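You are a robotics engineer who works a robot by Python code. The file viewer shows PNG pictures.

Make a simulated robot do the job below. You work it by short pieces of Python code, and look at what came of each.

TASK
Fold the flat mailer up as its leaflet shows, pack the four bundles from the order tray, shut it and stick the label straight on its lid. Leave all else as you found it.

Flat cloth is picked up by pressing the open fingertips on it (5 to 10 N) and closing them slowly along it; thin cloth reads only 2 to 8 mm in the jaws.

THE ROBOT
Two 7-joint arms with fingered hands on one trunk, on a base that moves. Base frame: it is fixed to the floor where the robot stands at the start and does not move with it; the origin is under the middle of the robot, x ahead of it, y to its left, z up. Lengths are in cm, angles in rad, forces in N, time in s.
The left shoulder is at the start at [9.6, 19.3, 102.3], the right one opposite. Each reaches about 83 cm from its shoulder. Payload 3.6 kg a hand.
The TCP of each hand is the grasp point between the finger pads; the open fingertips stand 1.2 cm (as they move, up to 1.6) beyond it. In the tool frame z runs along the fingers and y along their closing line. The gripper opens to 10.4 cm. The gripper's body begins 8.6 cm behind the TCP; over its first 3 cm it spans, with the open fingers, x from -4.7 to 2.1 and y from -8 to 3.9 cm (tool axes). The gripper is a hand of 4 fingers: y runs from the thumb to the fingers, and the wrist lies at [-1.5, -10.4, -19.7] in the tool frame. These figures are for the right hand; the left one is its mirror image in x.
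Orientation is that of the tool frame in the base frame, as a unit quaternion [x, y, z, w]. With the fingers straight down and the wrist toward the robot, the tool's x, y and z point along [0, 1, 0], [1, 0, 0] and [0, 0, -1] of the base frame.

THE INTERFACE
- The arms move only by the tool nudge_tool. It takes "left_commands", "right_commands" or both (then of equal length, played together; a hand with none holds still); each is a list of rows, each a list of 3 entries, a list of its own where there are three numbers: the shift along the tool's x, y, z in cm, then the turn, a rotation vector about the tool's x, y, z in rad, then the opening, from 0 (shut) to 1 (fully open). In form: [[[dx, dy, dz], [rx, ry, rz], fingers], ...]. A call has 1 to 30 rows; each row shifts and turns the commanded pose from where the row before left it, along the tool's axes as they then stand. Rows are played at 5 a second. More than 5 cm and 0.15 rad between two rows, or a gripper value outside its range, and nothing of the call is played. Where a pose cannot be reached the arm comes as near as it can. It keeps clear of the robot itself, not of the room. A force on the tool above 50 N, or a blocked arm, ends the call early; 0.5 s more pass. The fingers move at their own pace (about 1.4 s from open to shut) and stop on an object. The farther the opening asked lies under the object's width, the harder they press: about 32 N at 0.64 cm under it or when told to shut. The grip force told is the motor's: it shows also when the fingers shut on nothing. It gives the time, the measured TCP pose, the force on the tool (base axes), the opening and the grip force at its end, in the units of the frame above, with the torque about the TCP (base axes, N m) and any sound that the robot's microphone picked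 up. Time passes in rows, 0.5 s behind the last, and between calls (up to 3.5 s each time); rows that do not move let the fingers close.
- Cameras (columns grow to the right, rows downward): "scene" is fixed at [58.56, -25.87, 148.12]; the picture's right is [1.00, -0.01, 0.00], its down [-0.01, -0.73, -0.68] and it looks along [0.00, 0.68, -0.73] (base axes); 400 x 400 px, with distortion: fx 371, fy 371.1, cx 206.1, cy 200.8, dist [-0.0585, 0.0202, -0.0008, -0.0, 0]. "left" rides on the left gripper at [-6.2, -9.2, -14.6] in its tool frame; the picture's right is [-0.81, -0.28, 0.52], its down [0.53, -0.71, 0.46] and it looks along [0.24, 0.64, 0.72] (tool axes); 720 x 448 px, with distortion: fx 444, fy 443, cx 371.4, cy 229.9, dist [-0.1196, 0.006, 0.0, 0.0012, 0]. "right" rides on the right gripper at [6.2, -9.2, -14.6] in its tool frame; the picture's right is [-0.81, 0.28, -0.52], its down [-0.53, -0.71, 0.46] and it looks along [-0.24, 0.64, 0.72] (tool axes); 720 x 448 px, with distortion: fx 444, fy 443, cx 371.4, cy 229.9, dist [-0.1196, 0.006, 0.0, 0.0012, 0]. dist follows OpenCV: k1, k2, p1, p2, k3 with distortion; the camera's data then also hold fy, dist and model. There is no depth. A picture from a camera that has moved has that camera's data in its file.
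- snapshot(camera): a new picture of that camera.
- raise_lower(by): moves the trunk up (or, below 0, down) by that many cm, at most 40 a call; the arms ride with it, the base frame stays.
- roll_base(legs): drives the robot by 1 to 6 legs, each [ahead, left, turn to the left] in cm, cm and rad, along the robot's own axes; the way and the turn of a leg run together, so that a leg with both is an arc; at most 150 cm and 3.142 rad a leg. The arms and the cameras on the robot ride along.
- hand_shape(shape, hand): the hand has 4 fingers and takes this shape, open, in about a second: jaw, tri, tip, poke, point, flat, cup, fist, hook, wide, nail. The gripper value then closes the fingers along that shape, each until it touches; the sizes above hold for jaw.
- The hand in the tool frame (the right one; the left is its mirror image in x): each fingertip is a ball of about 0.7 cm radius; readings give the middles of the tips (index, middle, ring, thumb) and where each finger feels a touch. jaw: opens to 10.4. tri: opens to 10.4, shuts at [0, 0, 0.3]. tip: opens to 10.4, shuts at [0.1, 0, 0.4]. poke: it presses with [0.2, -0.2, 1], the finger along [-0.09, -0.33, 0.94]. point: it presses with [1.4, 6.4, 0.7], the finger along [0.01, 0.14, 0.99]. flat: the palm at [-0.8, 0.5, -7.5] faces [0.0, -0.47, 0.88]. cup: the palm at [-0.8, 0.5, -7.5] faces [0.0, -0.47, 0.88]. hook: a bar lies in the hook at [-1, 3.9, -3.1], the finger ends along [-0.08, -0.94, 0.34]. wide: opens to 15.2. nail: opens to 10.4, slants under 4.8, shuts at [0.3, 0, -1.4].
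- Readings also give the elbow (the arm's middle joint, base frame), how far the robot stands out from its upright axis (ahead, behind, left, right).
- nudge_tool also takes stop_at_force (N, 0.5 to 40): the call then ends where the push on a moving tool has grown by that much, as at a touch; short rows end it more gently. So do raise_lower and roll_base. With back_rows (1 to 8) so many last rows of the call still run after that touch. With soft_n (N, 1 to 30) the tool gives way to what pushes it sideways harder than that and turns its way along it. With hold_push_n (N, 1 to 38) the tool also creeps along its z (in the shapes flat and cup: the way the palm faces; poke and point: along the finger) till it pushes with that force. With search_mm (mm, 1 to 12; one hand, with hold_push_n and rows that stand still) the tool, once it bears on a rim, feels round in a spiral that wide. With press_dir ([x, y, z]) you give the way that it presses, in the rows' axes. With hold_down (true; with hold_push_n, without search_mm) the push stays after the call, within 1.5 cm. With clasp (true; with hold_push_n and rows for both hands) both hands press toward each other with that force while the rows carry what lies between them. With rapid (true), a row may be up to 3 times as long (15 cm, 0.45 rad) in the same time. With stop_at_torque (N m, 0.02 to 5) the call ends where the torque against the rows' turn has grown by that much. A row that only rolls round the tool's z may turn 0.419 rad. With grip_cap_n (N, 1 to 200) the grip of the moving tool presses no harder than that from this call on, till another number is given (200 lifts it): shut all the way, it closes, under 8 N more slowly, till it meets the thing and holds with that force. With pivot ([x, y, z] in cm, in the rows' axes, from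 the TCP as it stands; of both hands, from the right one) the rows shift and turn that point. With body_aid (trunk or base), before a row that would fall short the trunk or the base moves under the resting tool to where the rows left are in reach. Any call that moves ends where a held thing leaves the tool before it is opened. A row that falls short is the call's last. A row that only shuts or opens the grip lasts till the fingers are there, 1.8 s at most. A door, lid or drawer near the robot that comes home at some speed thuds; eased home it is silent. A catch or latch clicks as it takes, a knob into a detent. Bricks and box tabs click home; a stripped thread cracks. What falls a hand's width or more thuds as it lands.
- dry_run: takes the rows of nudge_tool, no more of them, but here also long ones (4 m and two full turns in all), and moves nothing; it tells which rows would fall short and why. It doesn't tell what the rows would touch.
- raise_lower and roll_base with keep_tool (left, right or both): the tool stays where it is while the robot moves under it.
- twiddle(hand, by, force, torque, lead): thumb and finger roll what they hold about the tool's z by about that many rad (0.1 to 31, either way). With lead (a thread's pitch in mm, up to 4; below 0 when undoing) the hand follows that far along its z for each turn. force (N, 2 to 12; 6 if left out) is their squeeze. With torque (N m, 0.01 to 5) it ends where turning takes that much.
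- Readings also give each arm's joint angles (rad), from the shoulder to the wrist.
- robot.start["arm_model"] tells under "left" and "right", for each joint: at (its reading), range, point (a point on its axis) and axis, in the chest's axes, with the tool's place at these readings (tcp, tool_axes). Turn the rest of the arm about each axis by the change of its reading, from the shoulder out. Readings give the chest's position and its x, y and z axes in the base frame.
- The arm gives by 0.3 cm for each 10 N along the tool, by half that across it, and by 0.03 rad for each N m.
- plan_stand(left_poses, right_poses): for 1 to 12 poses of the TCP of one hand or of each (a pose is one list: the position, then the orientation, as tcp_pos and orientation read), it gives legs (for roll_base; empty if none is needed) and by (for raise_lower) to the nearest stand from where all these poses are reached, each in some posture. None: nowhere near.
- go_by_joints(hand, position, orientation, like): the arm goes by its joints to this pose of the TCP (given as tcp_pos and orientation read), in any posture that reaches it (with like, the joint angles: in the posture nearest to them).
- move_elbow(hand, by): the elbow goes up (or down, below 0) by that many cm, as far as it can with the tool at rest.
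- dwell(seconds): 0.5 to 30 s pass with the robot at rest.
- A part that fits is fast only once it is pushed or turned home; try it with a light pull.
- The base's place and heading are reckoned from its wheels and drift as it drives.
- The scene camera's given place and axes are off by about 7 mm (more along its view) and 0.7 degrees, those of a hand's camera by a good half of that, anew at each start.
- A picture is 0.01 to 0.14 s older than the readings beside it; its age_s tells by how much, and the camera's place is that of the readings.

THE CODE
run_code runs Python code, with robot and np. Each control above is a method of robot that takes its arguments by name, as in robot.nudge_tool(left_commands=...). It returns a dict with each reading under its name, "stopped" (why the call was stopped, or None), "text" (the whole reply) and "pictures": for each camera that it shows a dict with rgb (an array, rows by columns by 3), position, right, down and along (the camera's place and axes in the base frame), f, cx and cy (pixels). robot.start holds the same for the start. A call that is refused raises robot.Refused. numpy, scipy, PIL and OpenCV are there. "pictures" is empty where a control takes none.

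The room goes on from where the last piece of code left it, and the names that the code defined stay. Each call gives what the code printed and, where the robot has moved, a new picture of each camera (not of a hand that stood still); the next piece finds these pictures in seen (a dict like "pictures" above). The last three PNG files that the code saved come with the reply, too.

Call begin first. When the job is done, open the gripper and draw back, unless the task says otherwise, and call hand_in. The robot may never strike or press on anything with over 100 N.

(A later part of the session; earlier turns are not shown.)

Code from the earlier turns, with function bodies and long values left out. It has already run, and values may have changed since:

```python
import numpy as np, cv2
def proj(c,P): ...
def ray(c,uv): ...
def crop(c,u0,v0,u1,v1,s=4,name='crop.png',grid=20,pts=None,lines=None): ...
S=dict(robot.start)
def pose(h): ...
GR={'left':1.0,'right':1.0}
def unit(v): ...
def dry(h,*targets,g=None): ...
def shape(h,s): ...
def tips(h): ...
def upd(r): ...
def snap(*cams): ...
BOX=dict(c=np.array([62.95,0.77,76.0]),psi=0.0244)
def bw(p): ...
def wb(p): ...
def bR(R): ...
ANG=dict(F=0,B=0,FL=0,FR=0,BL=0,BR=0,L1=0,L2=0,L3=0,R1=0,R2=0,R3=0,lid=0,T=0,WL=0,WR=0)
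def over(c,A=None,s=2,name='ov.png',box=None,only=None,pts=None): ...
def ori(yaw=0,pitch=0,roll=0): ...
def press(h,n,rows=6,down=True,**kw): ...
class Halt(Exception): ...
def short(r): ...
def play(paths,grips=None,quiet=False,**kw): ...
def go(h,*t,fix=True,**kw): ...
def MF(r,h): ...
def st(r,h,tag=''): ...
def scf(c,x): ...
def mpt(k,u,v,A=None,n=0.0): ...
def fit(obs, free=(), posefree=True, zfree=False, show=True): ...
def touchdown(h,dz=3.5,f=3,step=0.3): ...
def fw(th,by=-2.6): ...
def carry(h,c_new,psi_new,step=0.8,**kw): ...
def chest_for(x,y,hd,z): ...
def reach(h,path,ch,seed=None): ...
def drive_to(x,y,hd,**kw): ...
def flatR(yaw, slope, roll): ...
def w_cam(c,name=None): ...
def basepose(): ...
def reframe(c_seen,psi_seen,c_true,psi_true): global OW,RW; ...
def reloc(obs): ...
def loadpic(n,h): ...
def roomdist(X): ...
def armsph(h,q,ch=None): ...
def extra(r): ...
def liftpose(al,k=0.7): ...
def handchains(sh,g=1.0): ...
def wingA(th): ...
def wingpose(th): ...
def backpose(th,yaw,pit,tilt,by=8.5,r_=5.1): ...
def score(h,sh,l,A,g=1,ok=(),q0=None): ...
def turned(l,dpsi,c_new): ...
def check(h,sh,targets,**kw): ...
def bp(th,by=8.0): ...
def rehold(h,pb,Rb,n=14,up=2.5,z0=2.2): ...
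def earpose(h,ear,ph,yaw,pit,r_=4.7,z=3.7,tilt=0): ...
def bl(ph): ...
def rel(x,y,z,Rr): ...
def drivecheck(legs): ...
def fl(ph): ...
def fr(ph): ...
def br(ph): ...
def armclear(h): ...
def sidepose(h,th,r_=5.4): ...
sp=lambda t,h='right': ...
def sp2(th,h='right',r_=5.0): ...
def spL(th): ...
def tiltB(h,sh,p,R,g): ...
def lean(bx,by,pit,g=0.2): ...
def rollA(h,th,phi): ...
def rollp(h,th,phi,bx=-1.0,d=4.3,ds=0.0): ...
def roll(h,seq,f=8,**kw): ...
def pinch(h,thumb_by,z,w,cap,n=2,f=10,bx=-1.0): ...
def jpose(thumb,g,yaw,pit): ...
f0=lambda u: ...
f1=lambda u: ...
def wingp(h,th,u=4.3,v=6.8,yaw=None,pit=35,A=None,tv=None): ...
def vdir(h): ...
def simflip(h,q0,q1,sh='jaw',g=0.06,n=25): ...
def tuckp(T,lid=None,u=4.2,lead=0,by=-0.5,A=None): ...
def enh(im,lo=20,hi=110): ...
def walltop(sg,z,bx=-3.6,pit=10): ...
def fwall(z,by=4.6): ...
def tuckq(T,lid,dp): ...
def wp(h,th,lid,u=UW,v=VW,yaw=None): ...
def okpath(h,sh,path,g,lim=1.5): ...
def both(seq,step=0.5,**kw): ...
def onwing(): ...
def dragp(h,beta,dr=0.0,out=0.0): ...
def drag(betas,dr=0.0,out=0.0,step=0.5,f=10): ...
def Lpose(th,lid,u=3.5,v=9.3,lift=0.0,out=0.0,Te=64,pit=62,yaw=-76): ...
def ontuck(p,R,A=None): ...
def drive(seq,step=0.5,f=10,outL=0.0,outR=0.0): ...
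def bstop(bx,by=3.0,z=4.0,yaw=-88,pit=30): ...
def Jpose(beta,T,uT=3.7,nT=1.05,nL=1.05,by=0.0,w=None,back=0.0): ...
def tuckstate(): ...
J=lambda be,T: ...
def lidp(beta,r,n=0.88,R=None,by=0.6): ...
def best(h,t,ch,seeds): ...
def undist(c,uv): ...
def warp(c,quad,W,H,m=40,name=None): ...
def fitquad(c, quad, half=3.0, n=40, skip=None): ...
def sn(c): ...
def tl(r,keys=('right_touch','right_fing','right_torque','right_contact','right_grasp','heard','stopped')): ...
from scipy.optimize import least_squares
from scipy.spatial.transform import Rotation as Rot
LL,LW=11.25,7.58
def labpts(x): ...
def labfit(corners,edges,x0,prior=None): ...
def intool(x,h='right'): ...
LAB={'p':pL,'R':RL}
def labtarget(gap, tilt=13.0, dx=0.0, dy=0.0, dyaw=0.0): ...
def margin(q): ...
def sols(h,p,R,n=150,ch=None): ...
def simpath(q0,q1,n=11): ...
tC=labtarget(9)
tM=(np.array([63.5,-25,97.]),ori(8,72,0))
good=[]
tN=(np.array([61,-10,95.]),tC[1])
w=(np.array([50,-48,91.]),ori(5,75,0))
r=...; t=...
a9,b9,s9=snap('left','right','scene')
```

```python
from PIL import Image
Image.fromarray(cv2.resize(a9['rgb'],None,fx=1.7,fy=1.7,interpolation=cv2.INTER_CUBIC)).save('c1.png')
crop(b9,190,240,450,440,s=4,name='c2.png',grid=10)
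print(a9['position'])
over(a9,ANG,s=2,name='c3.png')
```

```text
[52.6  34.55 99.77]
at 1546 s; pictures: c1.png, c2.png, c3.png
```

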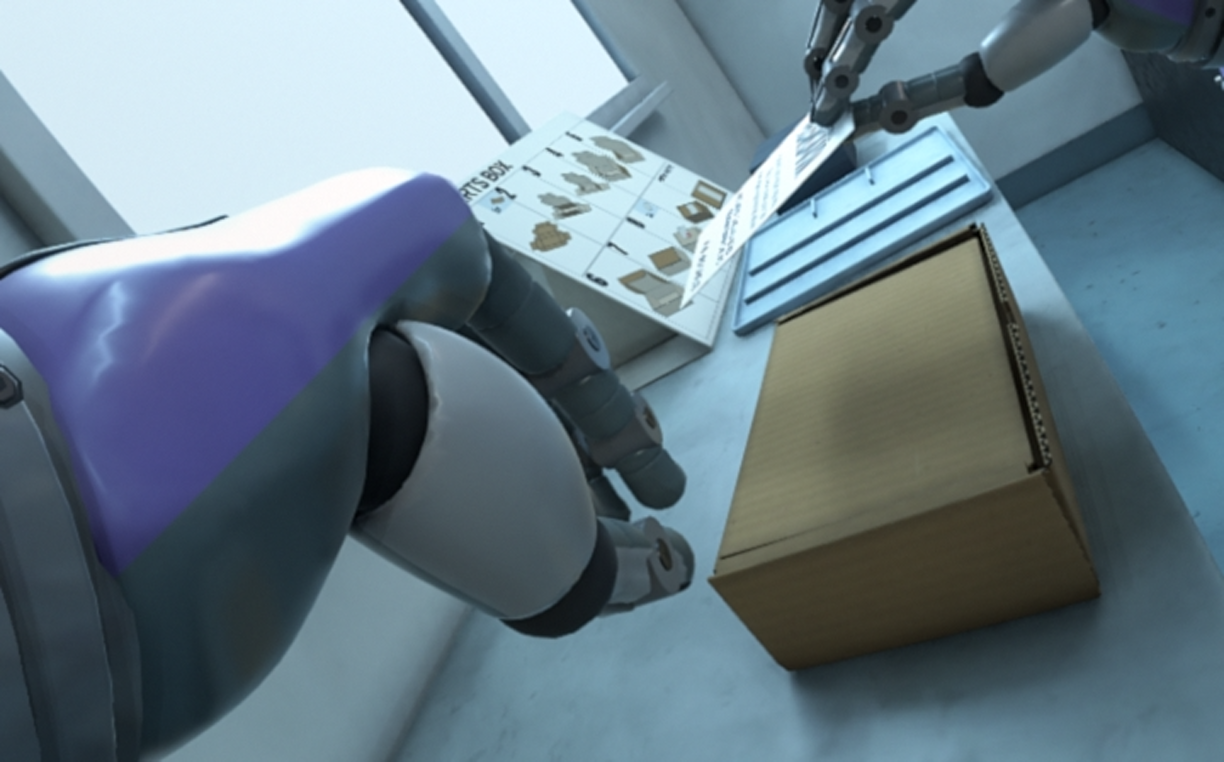

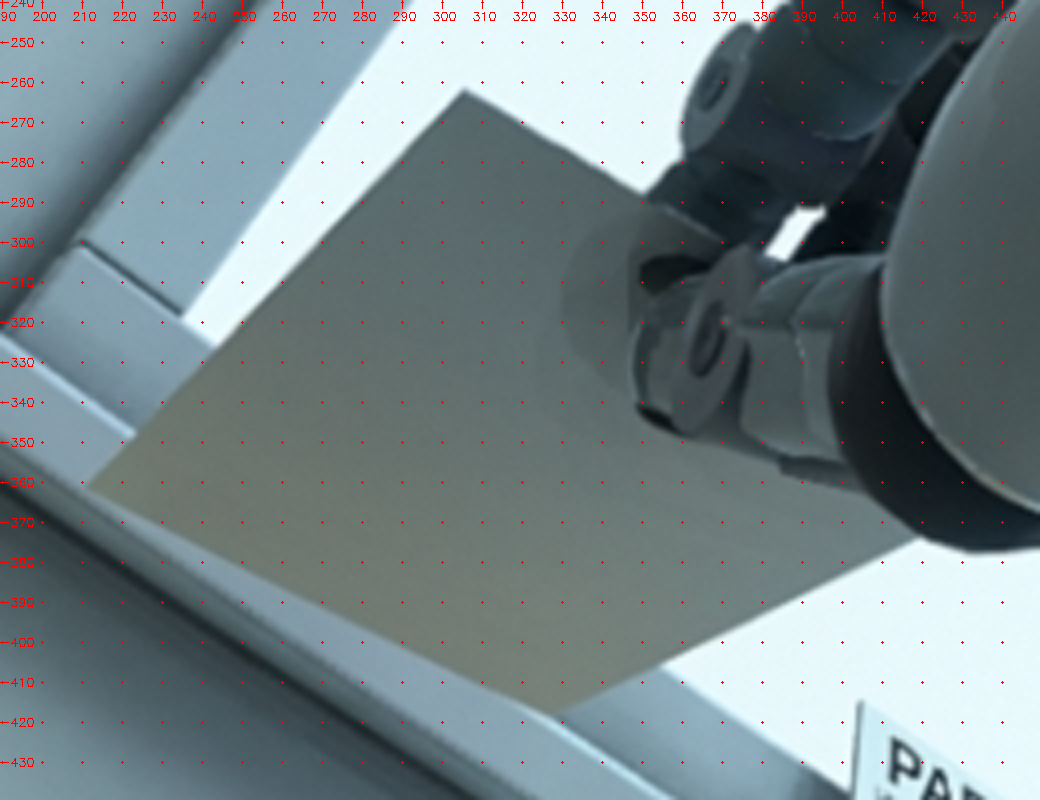

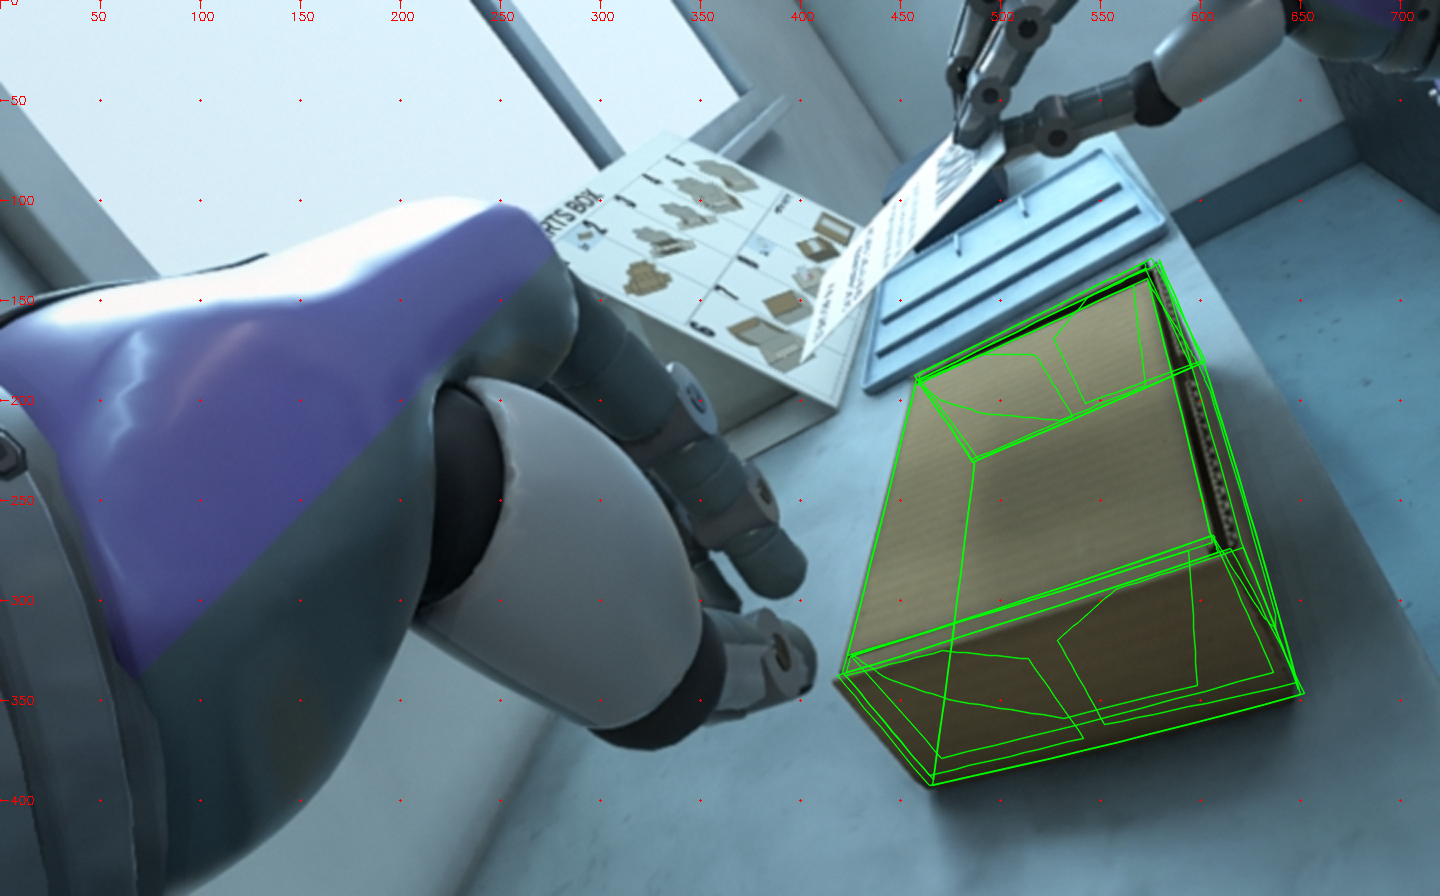

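```python
from scipy.ndimage import map_coordinates
def edgepts(c,P0,P1,ts,half=4.0,minc=6):
    im=cv2.GaussianBlur(c['rgb'].astype(np.float32),(0,0),0.7); out=[]
    for t in ts:
        X=P0*(1-t)+P1*t; p=proj(c,X)[0]; d=unit(proj(c,X+0.01*(P1-P0))[0]-p); n=np.array([d[1],-d[0]])
        s_=np.arange(-half,half+.01,.2); V=0
        if min(p)<half+4 or p[0]>im.shape[1]-half-5 or p[1]>im.shape[0]-half-5: continue
        for o in (-1.5,0,1.5):
            Pp=p+o*d+s_[:,None]*n; V=V+np.stack([map_coordinates(im[...,k],[Pp[:,1],Pp[:,0]],order=3,prefilter=False) for k in range(3)],1)/3
        G=np.linalg.norm(np.gradient(V,0.2,axis=0),axis=1); k=int(np.argmax(G))
        if G[k]<minc or k<2 or k>len(G)-3: continue
        lo,hi=max(0,k-5),min(len(G),k+6); w=G[lo:hi]**2; out.append(p+n*float((s_[lo:hi]*w).sum()/w.sum()))
    return out
def labauto(views,x0,its=(8,4,2.5),verbose=False):
    # views: list of (cam,{edge:(t0,t1)})
    x=np.array(x0,float)
    for half in its:
        P=labpts(x); obs=[]
        for c,E in views:
            for i,(t0,t1) in E.items():
                for uv in edgepts(c,P[i],P[(i+1)%4],np.linspace(t0,t1,max(3,int(20*(t1-t0)))),half,minc=4): obs.append((c,i,unit(np.ravel(ray(c,uv))),uv))
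        def res(x):
            P=labpts(x); return np.array([c['f']*float(unit(np.cross(P[i]-c['position'],P[(i+1)%4]-c['position']))@d) for c,i,d,uv in obs])
        f=least_squares(res,x,loss='soft_l1',f_scale=0.5); x=f.x
    return x,float(np.median(np.abs(f.fun))),len(obs)
ER={0:(0.04,0.28),1:(0.3,0.96),2:(0.04,0.96),3:(0.04,0.96)}
def labx():
    p,R=pose('right'); return np.r_[p+R@LAB['p'],Rot.from_matrix(R@LAB['R']).as_euler('ZYX',degrees=True)]
def setlab(x):
    LAB['p'],LAB['R']=intool(x)
def labdesc():
    # label's angles in the tool frame
    e=Rot.from_matrix(np.array([[0,0,1],[1,0,0],[0,1,0.]])@LAB['R']).as_euler('ZYX',degrees=True)
    return 'near mid %s far mid %s yaw/droop/roll %s'%(np.round(LAB['p']-LAB['R'][:,0]*LL/2,2),np.round(LAB['p']+LAB['R'][:,0]*LL/2,2),np.round(e,1))
x,res=labfit([(b9,0,(305.5,261.7),1),(b9,3,(210.7,361),1),(b9,2,(328,419),1)],[(b9,1,(419,374),1),(b9,0,(350,287.7),1)],labx()); setlab(x); print(labdesc(),np.round(res,1))
x,m,n=labauto([(b9,ER)],labx()); setlab(x); print(labdesc(),m,n,np.round(x,2))
for i in range(4):
    upd(robot.dwell(seconds=1.5)); b=sn('right'); x,m,n=labauto([(b,ER)],labx()); setlab(x); print(labdesc(),round(m,2),n)
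```

```text
near mid [-0.07  0.01 -0.66] far mid [ 0.03 -1.29 10.51] yaw/droop/roll [ 0.5  6.6 -1.5] [ 0.  -0.3  0.1  0.3 -0.2 -0.3  0.2 -0.2]
near mid [-0.08  0.03 -0.6 ] far mid [ 0.04 -1.31 10.57] yaw/droop/roll [ 0.6  6.8 -1.6] 0.09539104293862985 52 [61.   -0.27 92.31 -3.8  17.06 -7.44]
near mid [-0.05 -0.02 -0.76] far mid [ 0.06 -1.38 10.41] yaw/droop/roll [ 0.6  6.9 -2.3] 0.11 53
near mid [-0.06  0.01 -0.66] far mid [ 0.07 -1.34 10.51] yaw/droop/roll [ 0.7  6.9 -1.7] 0.1 53
near mid [-0.06  0.01 -0.67] far mid [ 0.08 -1.34 10.5 ] yaw/droop/roll [ 0.7  6.9 -1.8] 0.1 53
near mid [-0.06  0.   -0.68] far mid [ 0.08 -1.35 10.48] yaw/droop/roll [ 0.7  6.9 -1.8] 0.1 52
at 1552 s; pictures: scene
```

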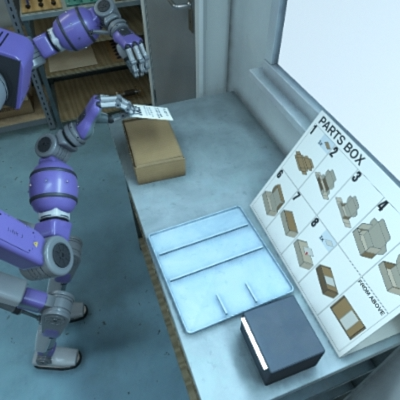

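```python
a10=sn('left')
p,R=pose('right')
grid3=np.array([p+R@[0,y,z] for y in np.arange(-8,3.1,1) for z in np.arange(-10,2.1,1)])
# side view of the hand in its own y-z plane
def toolview(c,p,R,xoff=0,s=60,name='c1.png',y0=-9,y1=4,z0=-11,z1=3):
    ys=np.arange(y1,y0,-1/s); zs=np.arange(z0,z1,1/s); Y,Z=np.meshgrid(ys,zs,indexing='ij')
    P=p+np.stack([np.full_like(Y,xoff),Y,Z],-1).reshape(-1,3)@R.T; uv=proj(c,P).reshape(Y.shape+(2,)).astype(np.float32)
    im=cv2.remap(c['rgb'],uv[...,0],uv[...,1],cv2.INTER_CUBIC); im=np.ascontiguousarray(np.clip(255*(im/255.)**0.7,0,255).astype(np.uint8))
    for y in range(y0,y1+1): cv2.line(im,(0,int((y1-y)*s)),(im.shape[1],int((y1-y)*s)),(255,0,0),1); cv2.putText(im,str(y),(2,int((y1-y)*s)-2),0,0.4,(255,255,0))
    for z in range(z0,z1+1): cv2.line(im,(int((z-z0)*s),0),(int((z-z0)*s),im.shape[0]),(255,0,0),1); cv2.putText(im,str(z),(int((z-z0)*s)+2,12),0,0.4,(255,255,0))
    Image.fromarray(im).save(name)
toolview(a10,p,R)
print(R.T@(a10['position']-p))
```

```text
[33.45  8.23 -6.78]
at 1552 s; pictures: c1.png
```

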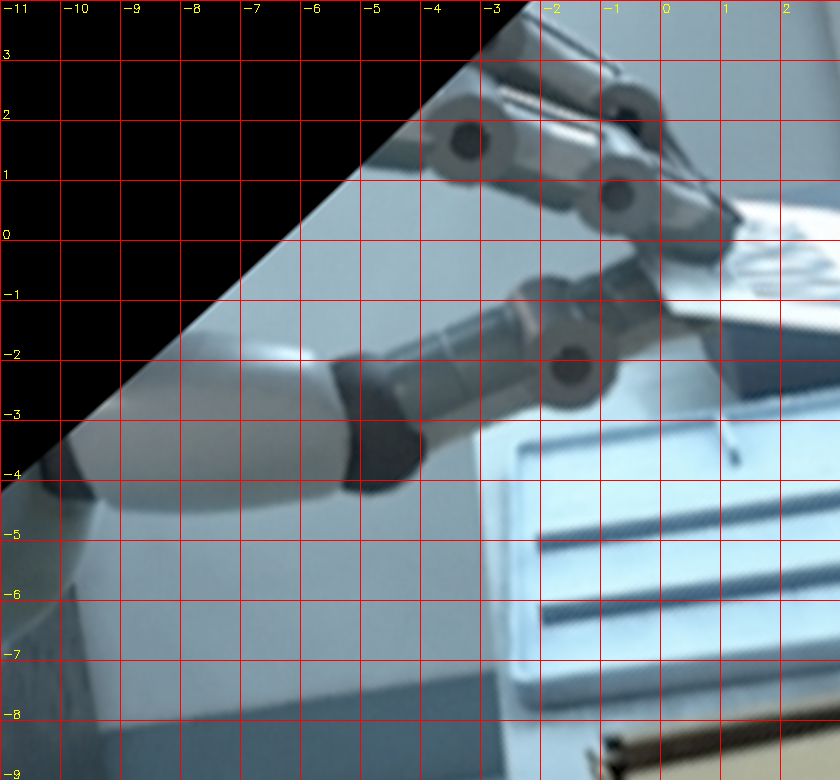

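```python
t=labtarget(3.5,16); print(np.round(wb(t[0]),2),np.round(t[1],3)); print(dry('right',t,labtarget(0,16))[:100])
tl1=(np.array([66,13,97.]),ori(-75,5,0)); print(okpath('left','jaw',[tl1],0.04))
r=go('right',t,step=1.0,rstep=0.05,stop_at_force=4)
ok=okpath('left','jaw',[tl1],0.04)
if ok[0] and not ok[1]: r=go('left',tl1,step=2.0,rstep=0.08,stop_at_force=6)
a11,b11,s11=snap('left','right','scene')
x,m,n=labauto([(b11,ER)],labx()); setlab(x); print(labdesc(),round(m,2),n,np.round(x,2))
over(a11,ANG,s=2,name='c3.png')
```

```text
[-4.61 -1.81 12.91] [[ 0.06  0.16  0.99]
 [ 1.   -0.04 -0.06]
 [ 0.03  0.99 -0.16]]
every row is in reach
right fingertips at the last pose, as now bent (base frame): [[39.5, 58.7, 85.
(True, [], 'every row is in reach\nleft fingertips at the last pose, as now bent (base frame): [[44.1, 72.3, 96.8], [45.5, 73.3, 96.8')
  right at [56.42  0.08 88.94] err [ 0.05  0.07 -0.02] F=[ 0.71 -0.99  0.4 ] q=[ 0.97 -0.03 -1.51  1.78 -1.66 -1.33  1.46]
  left at [66.08 13.06 97.01] err [0.08 0.06 0.01] F=[-0.27 -0.75 -0.9 ] q=[ 0.15  1.73  0.63  1.75  2.28 -1.2  -0.85]
near mid [-0.24 -0.   -0.7 ] far mid [-0.28 -1.28 10.48] yaw/droop/roll [-0.2  6.5 -0.6] 0.09 52 [61.13 -0.43 87.53 -3.28 15.38  1.39]
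at 1562 s; pictures: scene, right, left, c3.png
```

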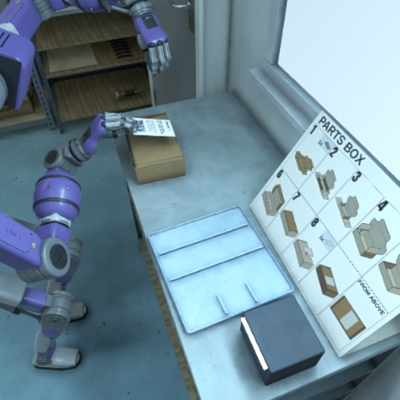

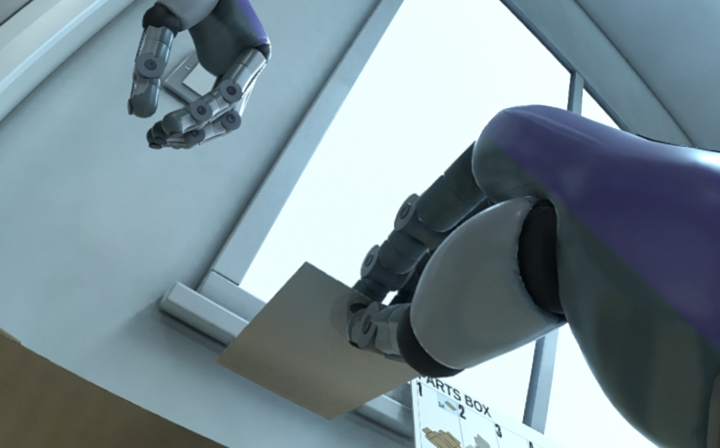

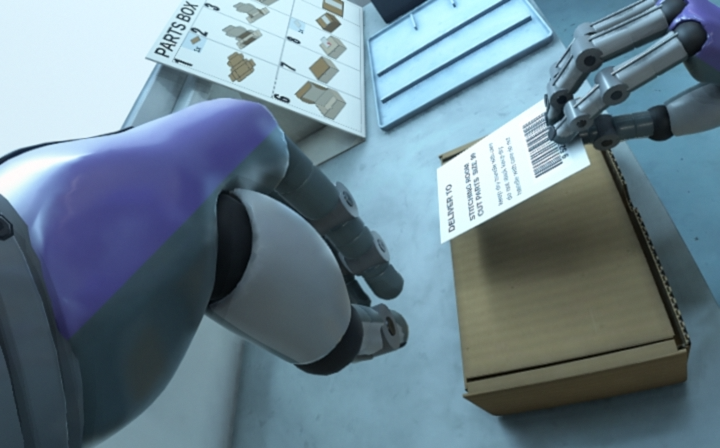

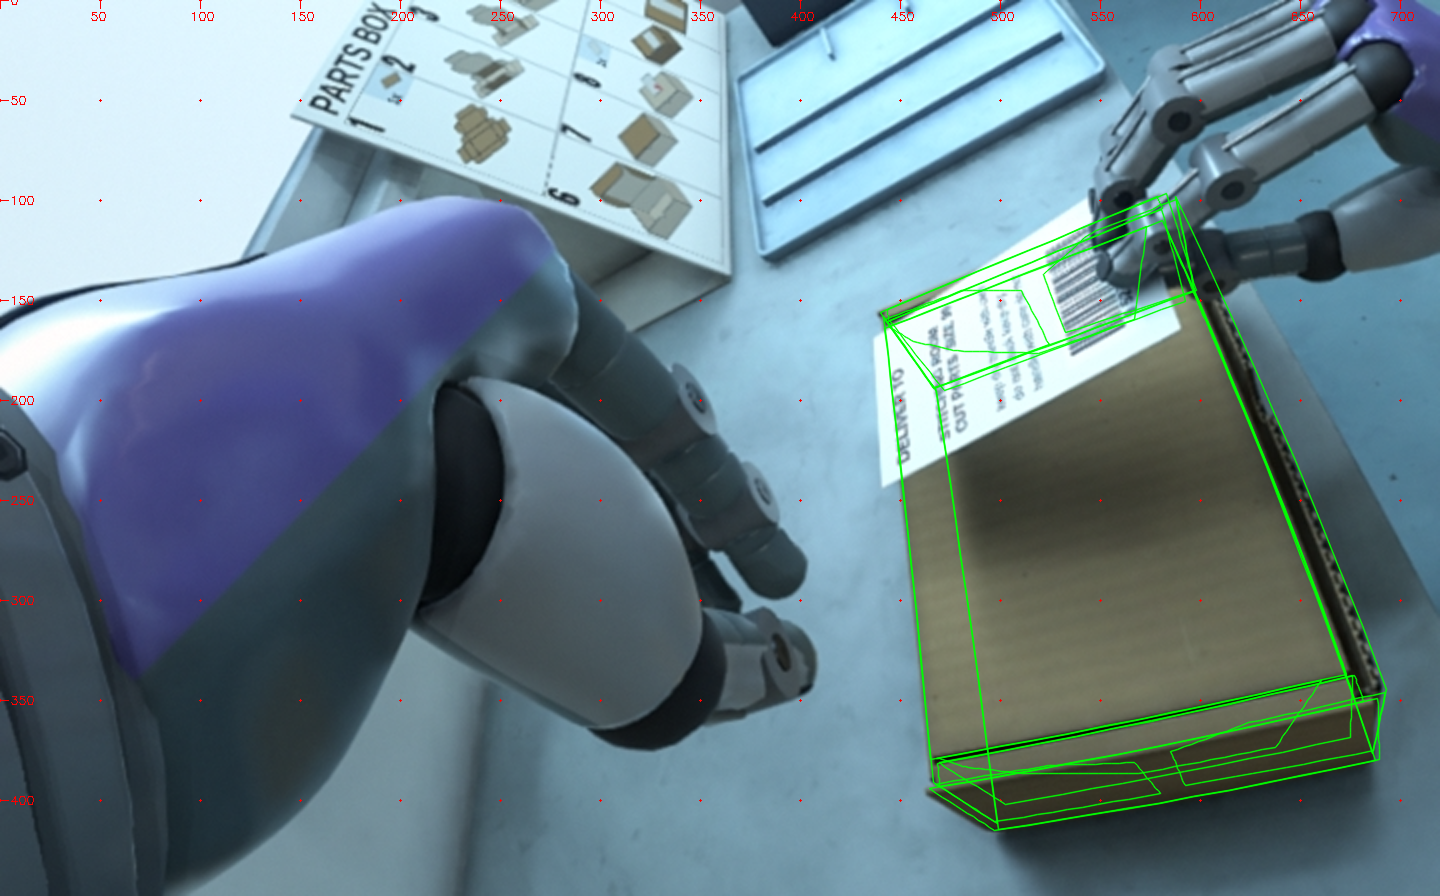

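```python
def boxview(c,z,s=45,name='c1.png',x0=-9,x1=9,y0=-14,y1=14,grid=True,gamma=0.7):
    xs=np.arange(x1,x0,-1/s); ys=np.arange(y1,y0,-1/s); X,Y=np.meshgrid(xs,ys,indexing='ij')
    Z=z(X,Y) if callable(z) else np.full_like(X,z)
    Pb=np.stack([X,Y,Z],-1).reshape(-1,3); P=BOX['c']+Pb@bR(np.eye(3)).T
    uv=proj(c,P).reshape(X.shape+(2,)).astype(np.float32)
    im=cv2.remap(c['rgb'],uv[...,0],uv[...,1],cv2.INTER_CUBIC); im=np.ascontiguousarray(np.clip(255*(im/255.)**gamma,0,255).astype(np.uint8))
    if grid:
        for x in range(x0,x1+1):
            for y in range(y0,y1+1): cv2.circle(im,(int((y1-y)*s),int((x1-x)*s)),1,(255,0,0),-1)
            cv2.putText(im,str(x),(2,int((x1-x)*s)+4),0,0.4,(255,255,0))
        for y in range(y0,y1+1): cv2.putText(im,str(y),(int((y1-y)*s)-6,12),0,0.4,(255,255,0))
    Image.fromarray(im).save(name)
print(BOX, bw(np.array([1,2,3.])), BOX['c']+bR(np.eye(3))@[1,2,3])
boxview(a11,6.45,name='c1.png'); boxview(a10,6.45,name='c2.png')
EL={1:(0.15,0.96),2:(0.04,0.96),3:(0.04,0.96),0:(0.03,0.18)}
x2,m,n=labauto([(a11,EL)],labx()); print('left only',np.round(x2,2),m,n)
x3,m,n=labauto([(a11,EL),(b11,ER)],labx()); print('both',np.round(x3,2),m,n)
print('right only',np.round(labx(),2))
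```

```text
{'c': array([61.06,  1.61, 76.05]), 'psi': np.float64(-0.04371230657471027)} [62.14  3.57 79.05] [62.14  3.57 79.05]
left only [61.51 -2.46 85.48  1.16 10.17 -2.69] 0.2739159912856101 47
both [61.42 -0.49 87.53 -3.53 14.85  1.51] 0.13111893005278827 104
right only [61.13 -0.43 87.53 -3.28 15.38  1.39]
at 1562 s; pictures: c1.png, c2.png
```

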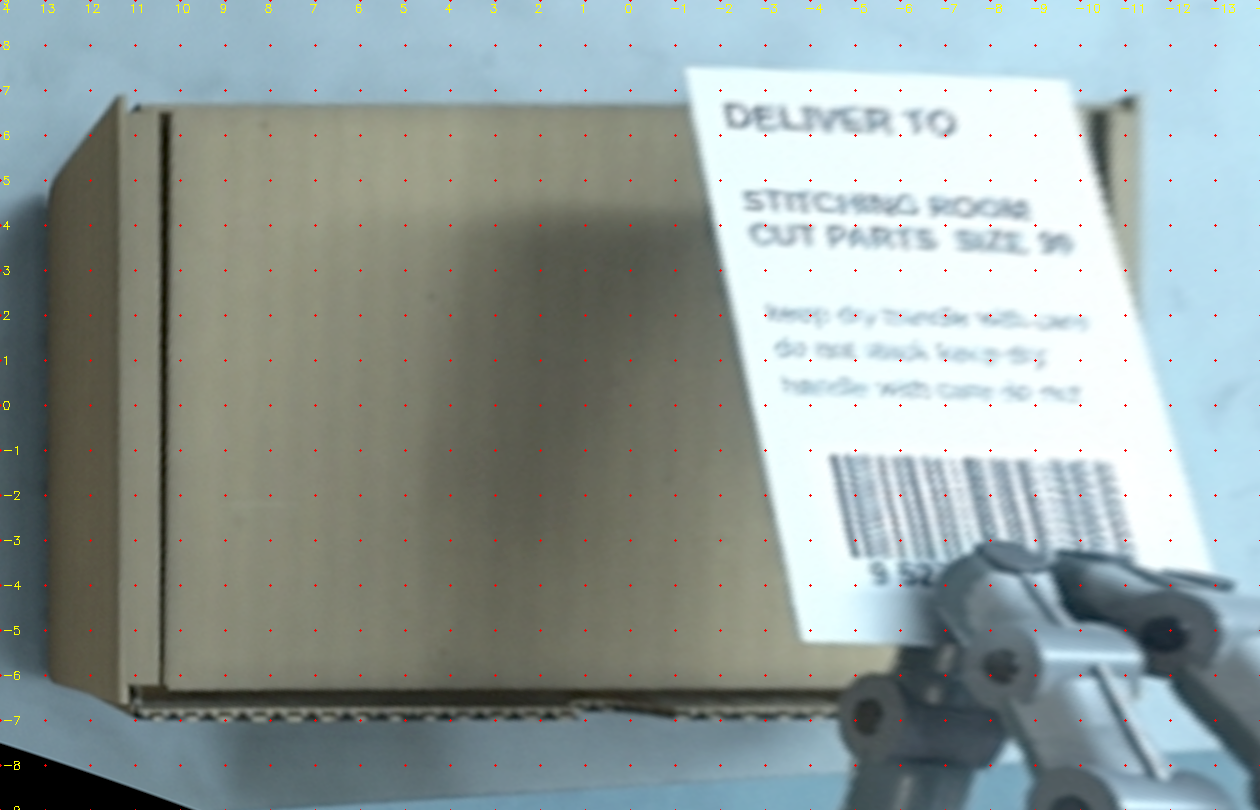

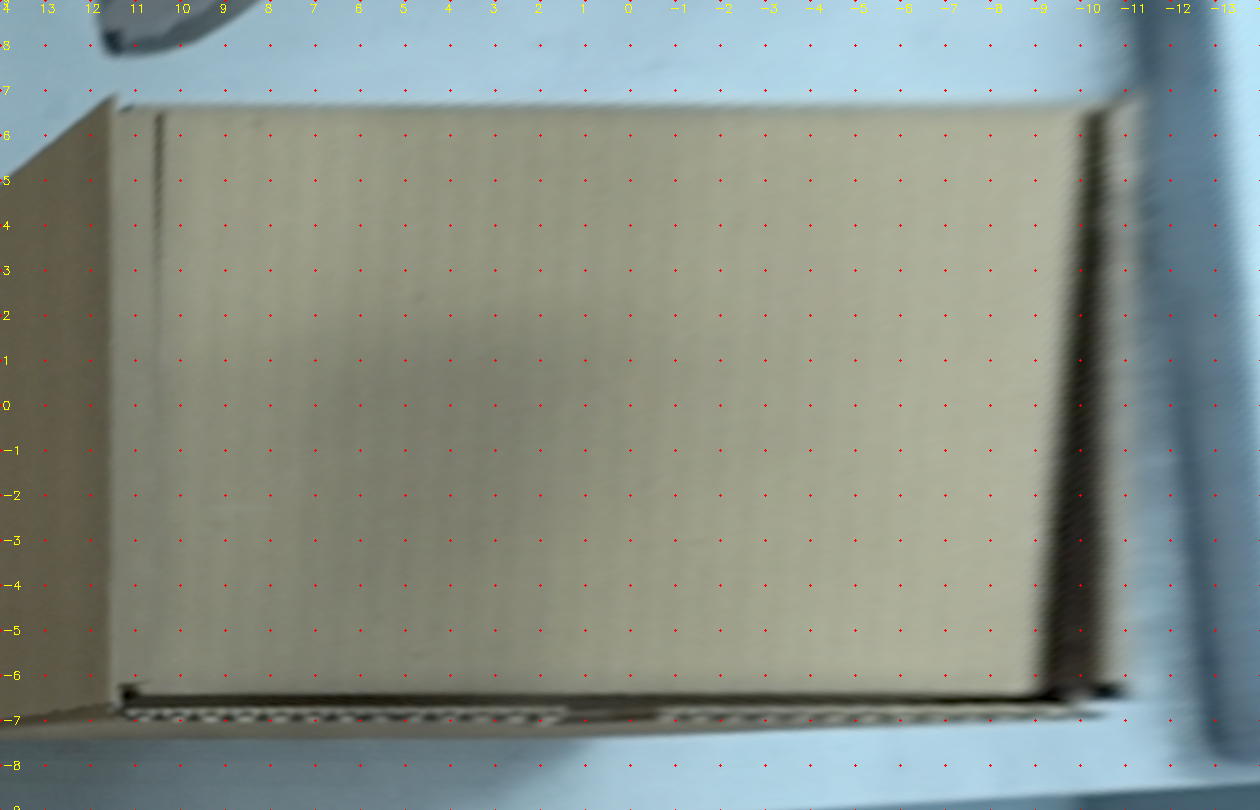

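```python
def inbox(x):
    Rl=bR(np.eye(3)).T@Rot.from_euler('ZYX',x[3:6],degrees=True).as_matrix(); P=np.array([wb(q) for q in labpts(x)])
    return 'far mid %s near mid %s yaw/tilt/roll %s'%(np.round((P[2]+P[3])/2,2),np.round((P[0]+P[1])/2,2),np.round(Rot.from_matrix(Rl).as_euler('ZYX',degrees=True),2))
x2,m,n=labauto([(a11,EL)],x3,its=(3,2.5,2.5)); print('left only',inbox(x2),m,n)
x4,m,n=labauto([(a11,EL),(b11,ER)],x3,its=(3,2.5,2.5)); print('both',inbox(x4),m,n)
print('right only',inbox(labx()))
crop(a11,420,80,620,260,s=6,name='c1.png',grid=0,pts=np.vstack([labpts(x4),labpts(x2)]))
```

```text
left only far mid [ 5.82 -2.01 10.23] near mid [-5.07 -1.86 13.08] yaw/tilt/roll [-0.76 14.66  1.72] 0.07545787349677681 55
both far mid [ 5.89 -2.18 10.04] near mid [-4.98 -1.99 12.92] yaw/tilt/roll [-1.02 14.86  1.5 ] 0.11289578337844655 104
right only far mid [ 5.59 -2.12  9.99] near mid [-5.26 -1.97 12.98] yaw/tilt/roll [-0.77 15.38  1.39]
at 1562 s; pictures: c1.png
```

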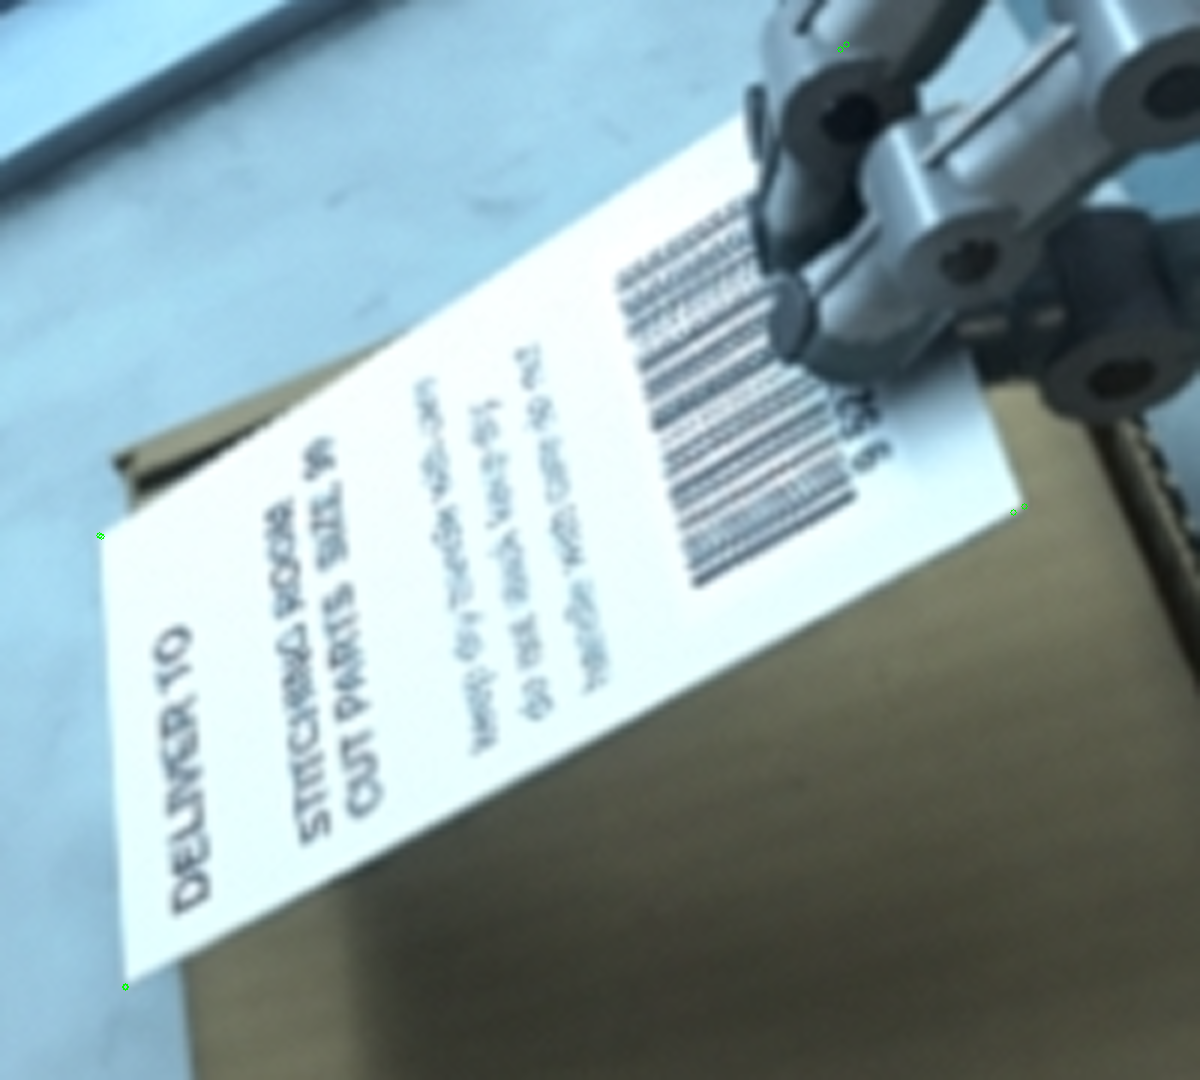

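```python
XR=labx().copy()
OFF=x2-XR; OFF[3:]*=0.5   # left-camera estimate minus right-camera estimate
def measure(tag=''):
    global aM,bM
    aM,bM=snap('left','right')
    xr,m,n=labauto([(bM,ER)],labx()-OFF,its=(5,3,2.5))
    xl,m2,n2=labauto([(aM,EL)],xr+OFF,its=(3,2.5,2.5))
    print(tag,'R+off',inbox(xr+OFF),round(m,2),n); print(tag,'left ',inbox(xl),round(m2,2),n2)
    setlab(xr+OFF); print('   ',labdesc()); return xr+OFF,xl
setlab(XR+OFF)
shape('left','point')
r=go('right',labtarget(0.8,16,dx=0.15),step=0.6,rstep=0.03,stop_at_force=4)
upd(robot.dwell(seconds=1.0))
xa,xb=measure()
print(GR,tips('left'))
```

```text
left point None [[-1.35, 6.59, -0.31], [0.99, -0.83, -5.46], [2.57, -0.96, -5.73], [-1.82, 3.38, -2.64]]
  right at [56.15  0.12 86.07] err [-0.18  0.03 -0.05] F=[-0.44  0.26 -0.7 ] q=[ 0.95 -0.   -1.53  1.73 -1.67 -1.32  1.52]
 R+off far mid [ 5.63 -1.87  7.27] near mid [-5.22 -1.84 10.24] yaw/tilt/roll [-0.14 15.34  0.37] 0.13 25
 left  far mid [ 5.61 -1.67  7.16] near mid [-5.2  -1.7  10.26] yaw/tilt/roll [ 0.16 16.02  0.57] 0.06 55
    near mid [-0.13  0.16 -0.43] far mid [-0.14 -0.86 10.78] yaw/droop/roll [-0.1  5.2 -0.5]
{'left': 1.0, 'right': 0.0} [[ 66.27   6.72  97.58]
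 [ 66.82  14.5  102.68]
 [ 68.18  15.1  103.18]
 [ 65.06   9.9   99.98]]
at 1568 s; pictures: scene, right, left
```

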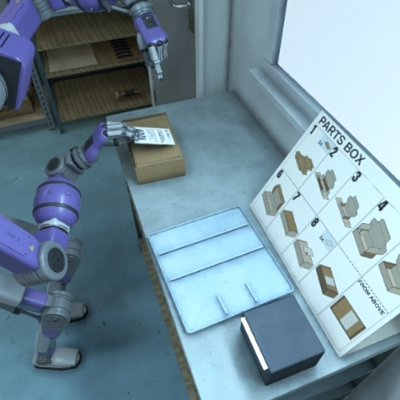

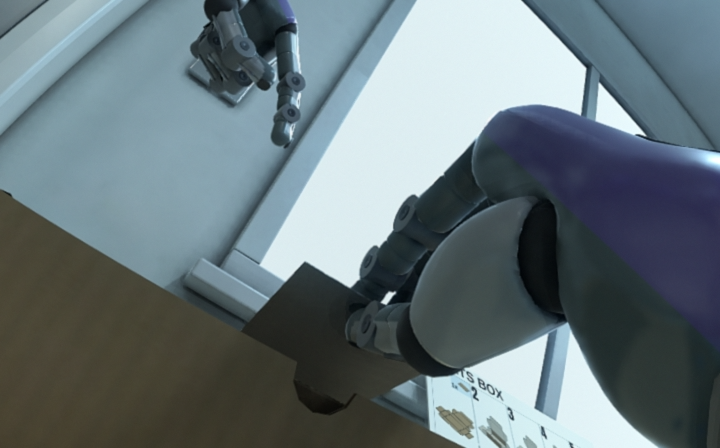

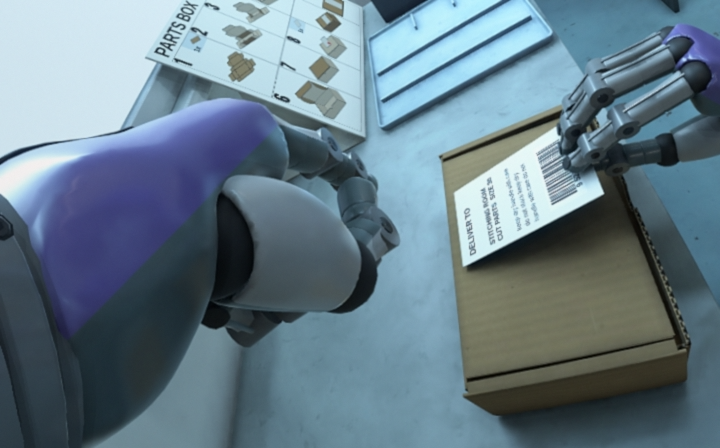

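```python
setlab(0.7*xb+0.3*xa)
def measureL(tag='',E=None,x0=None):
    global aM
    aM=sn('left')
    xl,m2,n2=labauto([(aM,E or EL)],labx() if x0 is None else x0,its=(5,3,2.5,2.5))
    print(tag,'left ',inbox(xl),round(m2,2),n2); return xl
r=go('right',labtarget(0.25,16,dx=0.15),step=0.25,rstep=0.03,stop_at_force=3)
xb=measureL('gap .25'); setlab(xb); print(labdesc())
crop(aM,430,100,640,290,s=5,name='c1.png',grid=0,pts=labpts(xb))
```

```text
right at [56.2   0.08 85.74] err [-0.01  0.08  0.17] F=[-0.82  0.39  0.2 ] q=[ 0.95  0.   -1.53  1.73 -1.67 -1.32  1.52]
gap .25 left  far mid [ 5.64 -1.71  6.82] near mid [-5.18 -1.73  9.9 ] yaw/tilt/roll [ 0.06 15.86  0.21] 0.06 55
near mid [ 0.02  0.13 -0.43] far mid [ 0.03 -0.96 10.76] yaw/droop/roll [ 0.   5.6 -0.2]
at 1570 s; pictures: scene, right, c1.png
```

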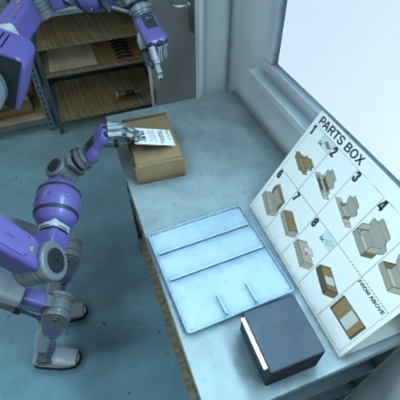

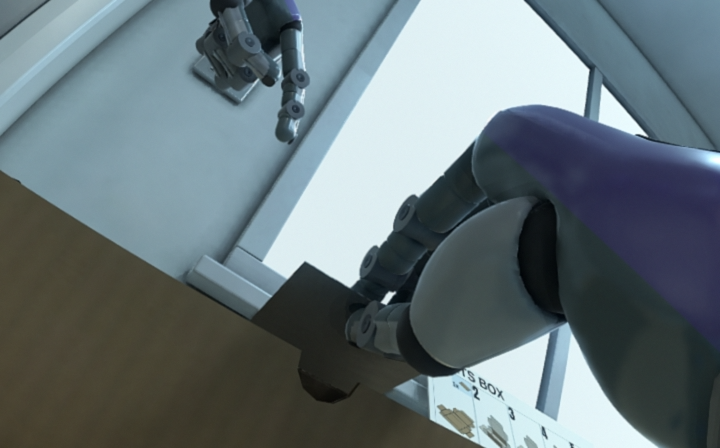

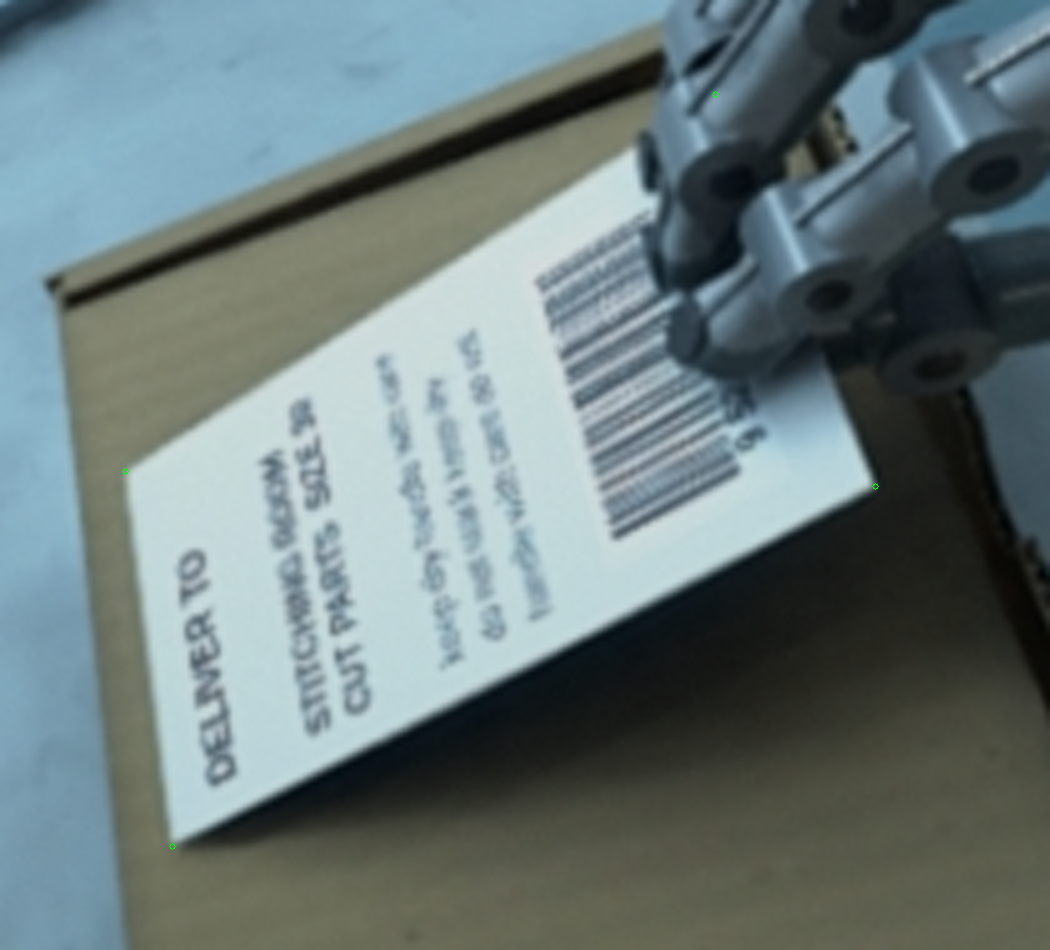

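```python
r=go('right',labtarget(-0.05,16,dx=0.15,dy=0.05),step=0.2,rstep=0.03,stop_at_force=3); tl(r)
xb=measureL('contact'); setlab(xb); print(labdesc())
crop(aM,430,100,640,290,s=5,name='c1.png',grid=0,pts=labpts(xb))
print(np.array([wb(t) for t in tips('right')]))
```

```text
right at [56.24  0.01 85.25] err [-0.01  0.02 -0.06] F=[ 0.89  0.11 -0.7 ] q=[ 0.94  0.   -1.52  1.73 -1.66 -1.32  1.52]
['right_contact_force: [0.8, 0.4, -0.7]', 'right_torque: [0.0, -0.04, -0.04]', 'right_grasp_force: 8.2', 'right_fingertips: [[0.54, 0.46, 0.44], [-1.15, 0.48, 0.29], [-2.75, 0.52, 0.06], [0.03, -0.53, 0.31]]', 'right_touch: [[0.58, 0.01, 0.29], [-1.07, -0.03, 0.28], -, [0.13, -0.06, 0.29]]']
contact left  far mid [ 5.71 -1.79  6.8 ] near mid [-5.21 -1.79  9.5 ] yaw/tilt/roll [ 0.01 13.86 -0.11] 0.06 55
near mid [ 0.02  0.2  -0.51] far mid [ 0.04 -0.39 10.72] yaw/droop/roll [ 0.1  3.  -0.2]
[[-4.23 -1.27  9.57]
 [-4.37 -2.96  9.62]
 [-4.59 -4.56  9.7 ]
 [-4.54 -1.78  8.62]]
at 1571 s; pictures: scene, right, c1.png
```

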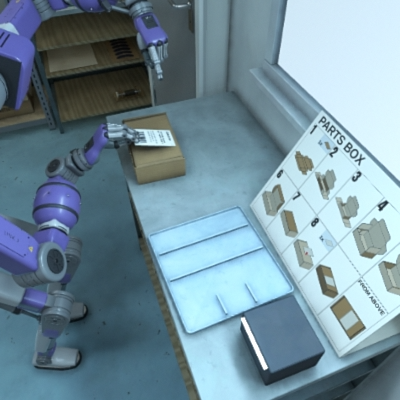

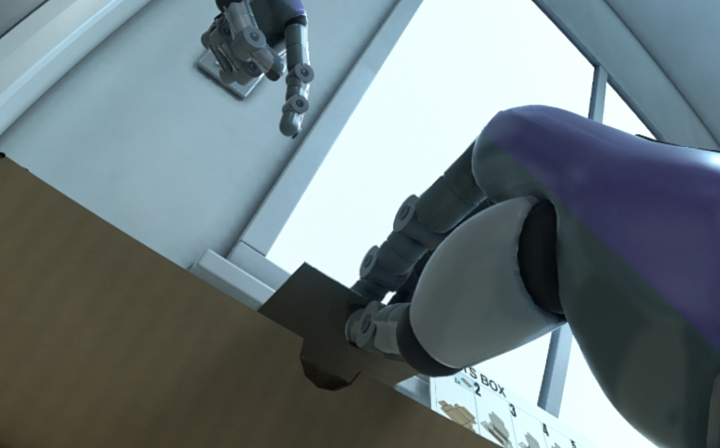

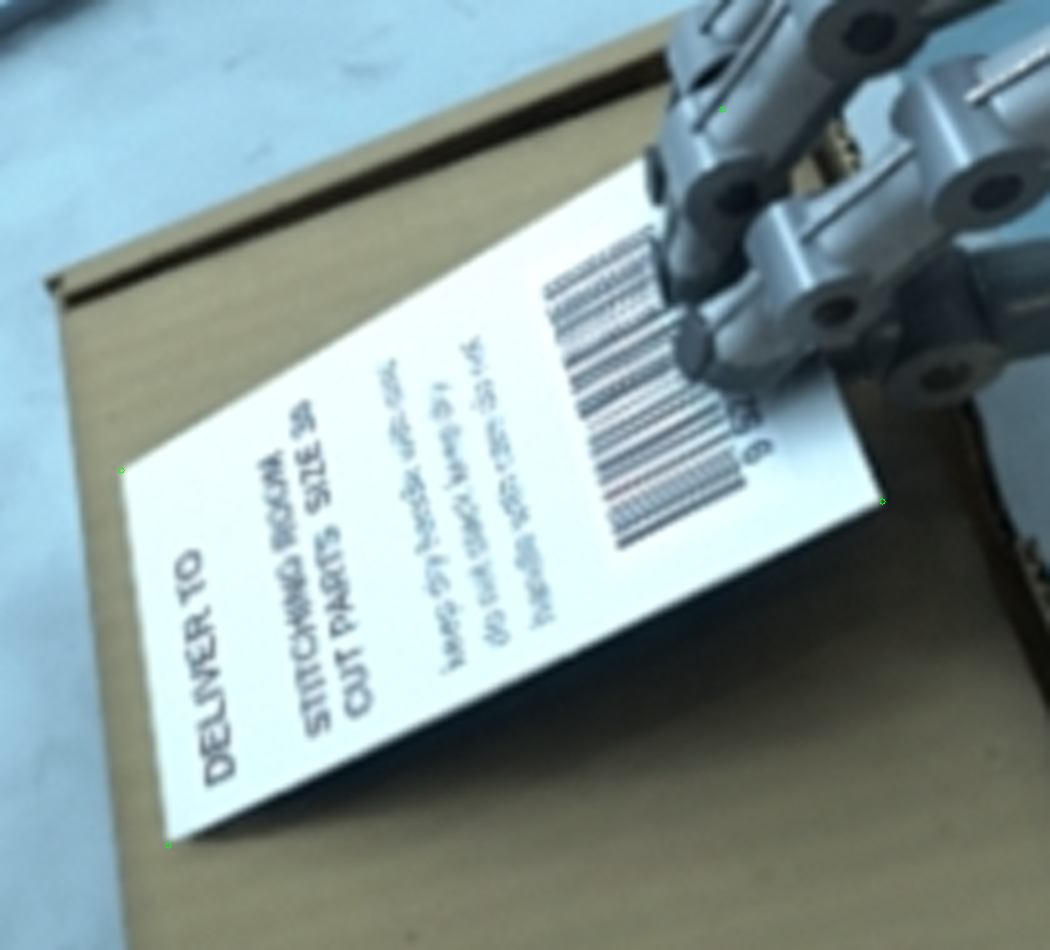

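```python
print(tips('left'), S['left_fingertips'])
TV=np.array(S['left_fingertips'][0])
RLb=ori(-75,8,0)
def ltip(pb,Rb=None):
    Rw=bR(RLb if Rb is None else Rb); return bw(np.array(pb,float))-Rw@TV,Rw
t1=ltip((4.5,-1.9,13)); t2=ltip((4.5,-1.9,8.8))
print(okpath('left','point',[t1,t2],1.0)); print(dry('left',t1,t2,ltip((4.5,-1.9,6.5)))[:100])
r=go('left',t1,t2,step=1.5,rstep=0.08,stop_at_force=3)
print(np.array([wb(t) for t in tips('left')]))
aM=sn('left')
crop(aM,300,60,700,400,s=3,name='c1.png',grid=0,pts=labpts(xb))
```

```text
[[ 66.27   6.72  97.58]
 [ 66.82  14.5  102.68]
 [ 68.18  15.1  103.18]
 [ 65.06   9.9   99.98]] [[-1.41, 6.21, 0.01], [1.07, -0.68, -5.75], [2.54, -0.87, -6.27], [-1.79, 3.06, -2.69]]
(True, [], 'every row is in reach\nleft fingertips at the last pose, as now bent (base frame): [[48.2, 60.6, 84.8], [46.2, 68.4, 89.5')
every row is in reach
left fingertips at the last pose, as now bent (base frame): [[48.2, 60.6, 82.5
  left at [65.55  5.73 83.98] err [ 0.04 -0.1  -0.02] F=[ 0.41 -0.04  0.2 ] q=[-0.23  1.84  0.57  1.9   2.35 -0.67 -1.03]
[[ 4.57 -1.99  8.81]
 [ 4.94  6.04 13.52]
 [ 6.29  6.67 14.02]
 [ 3.27  1.29 11.03]]
at 1578 s; pictures: scene, left, c1.png
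```

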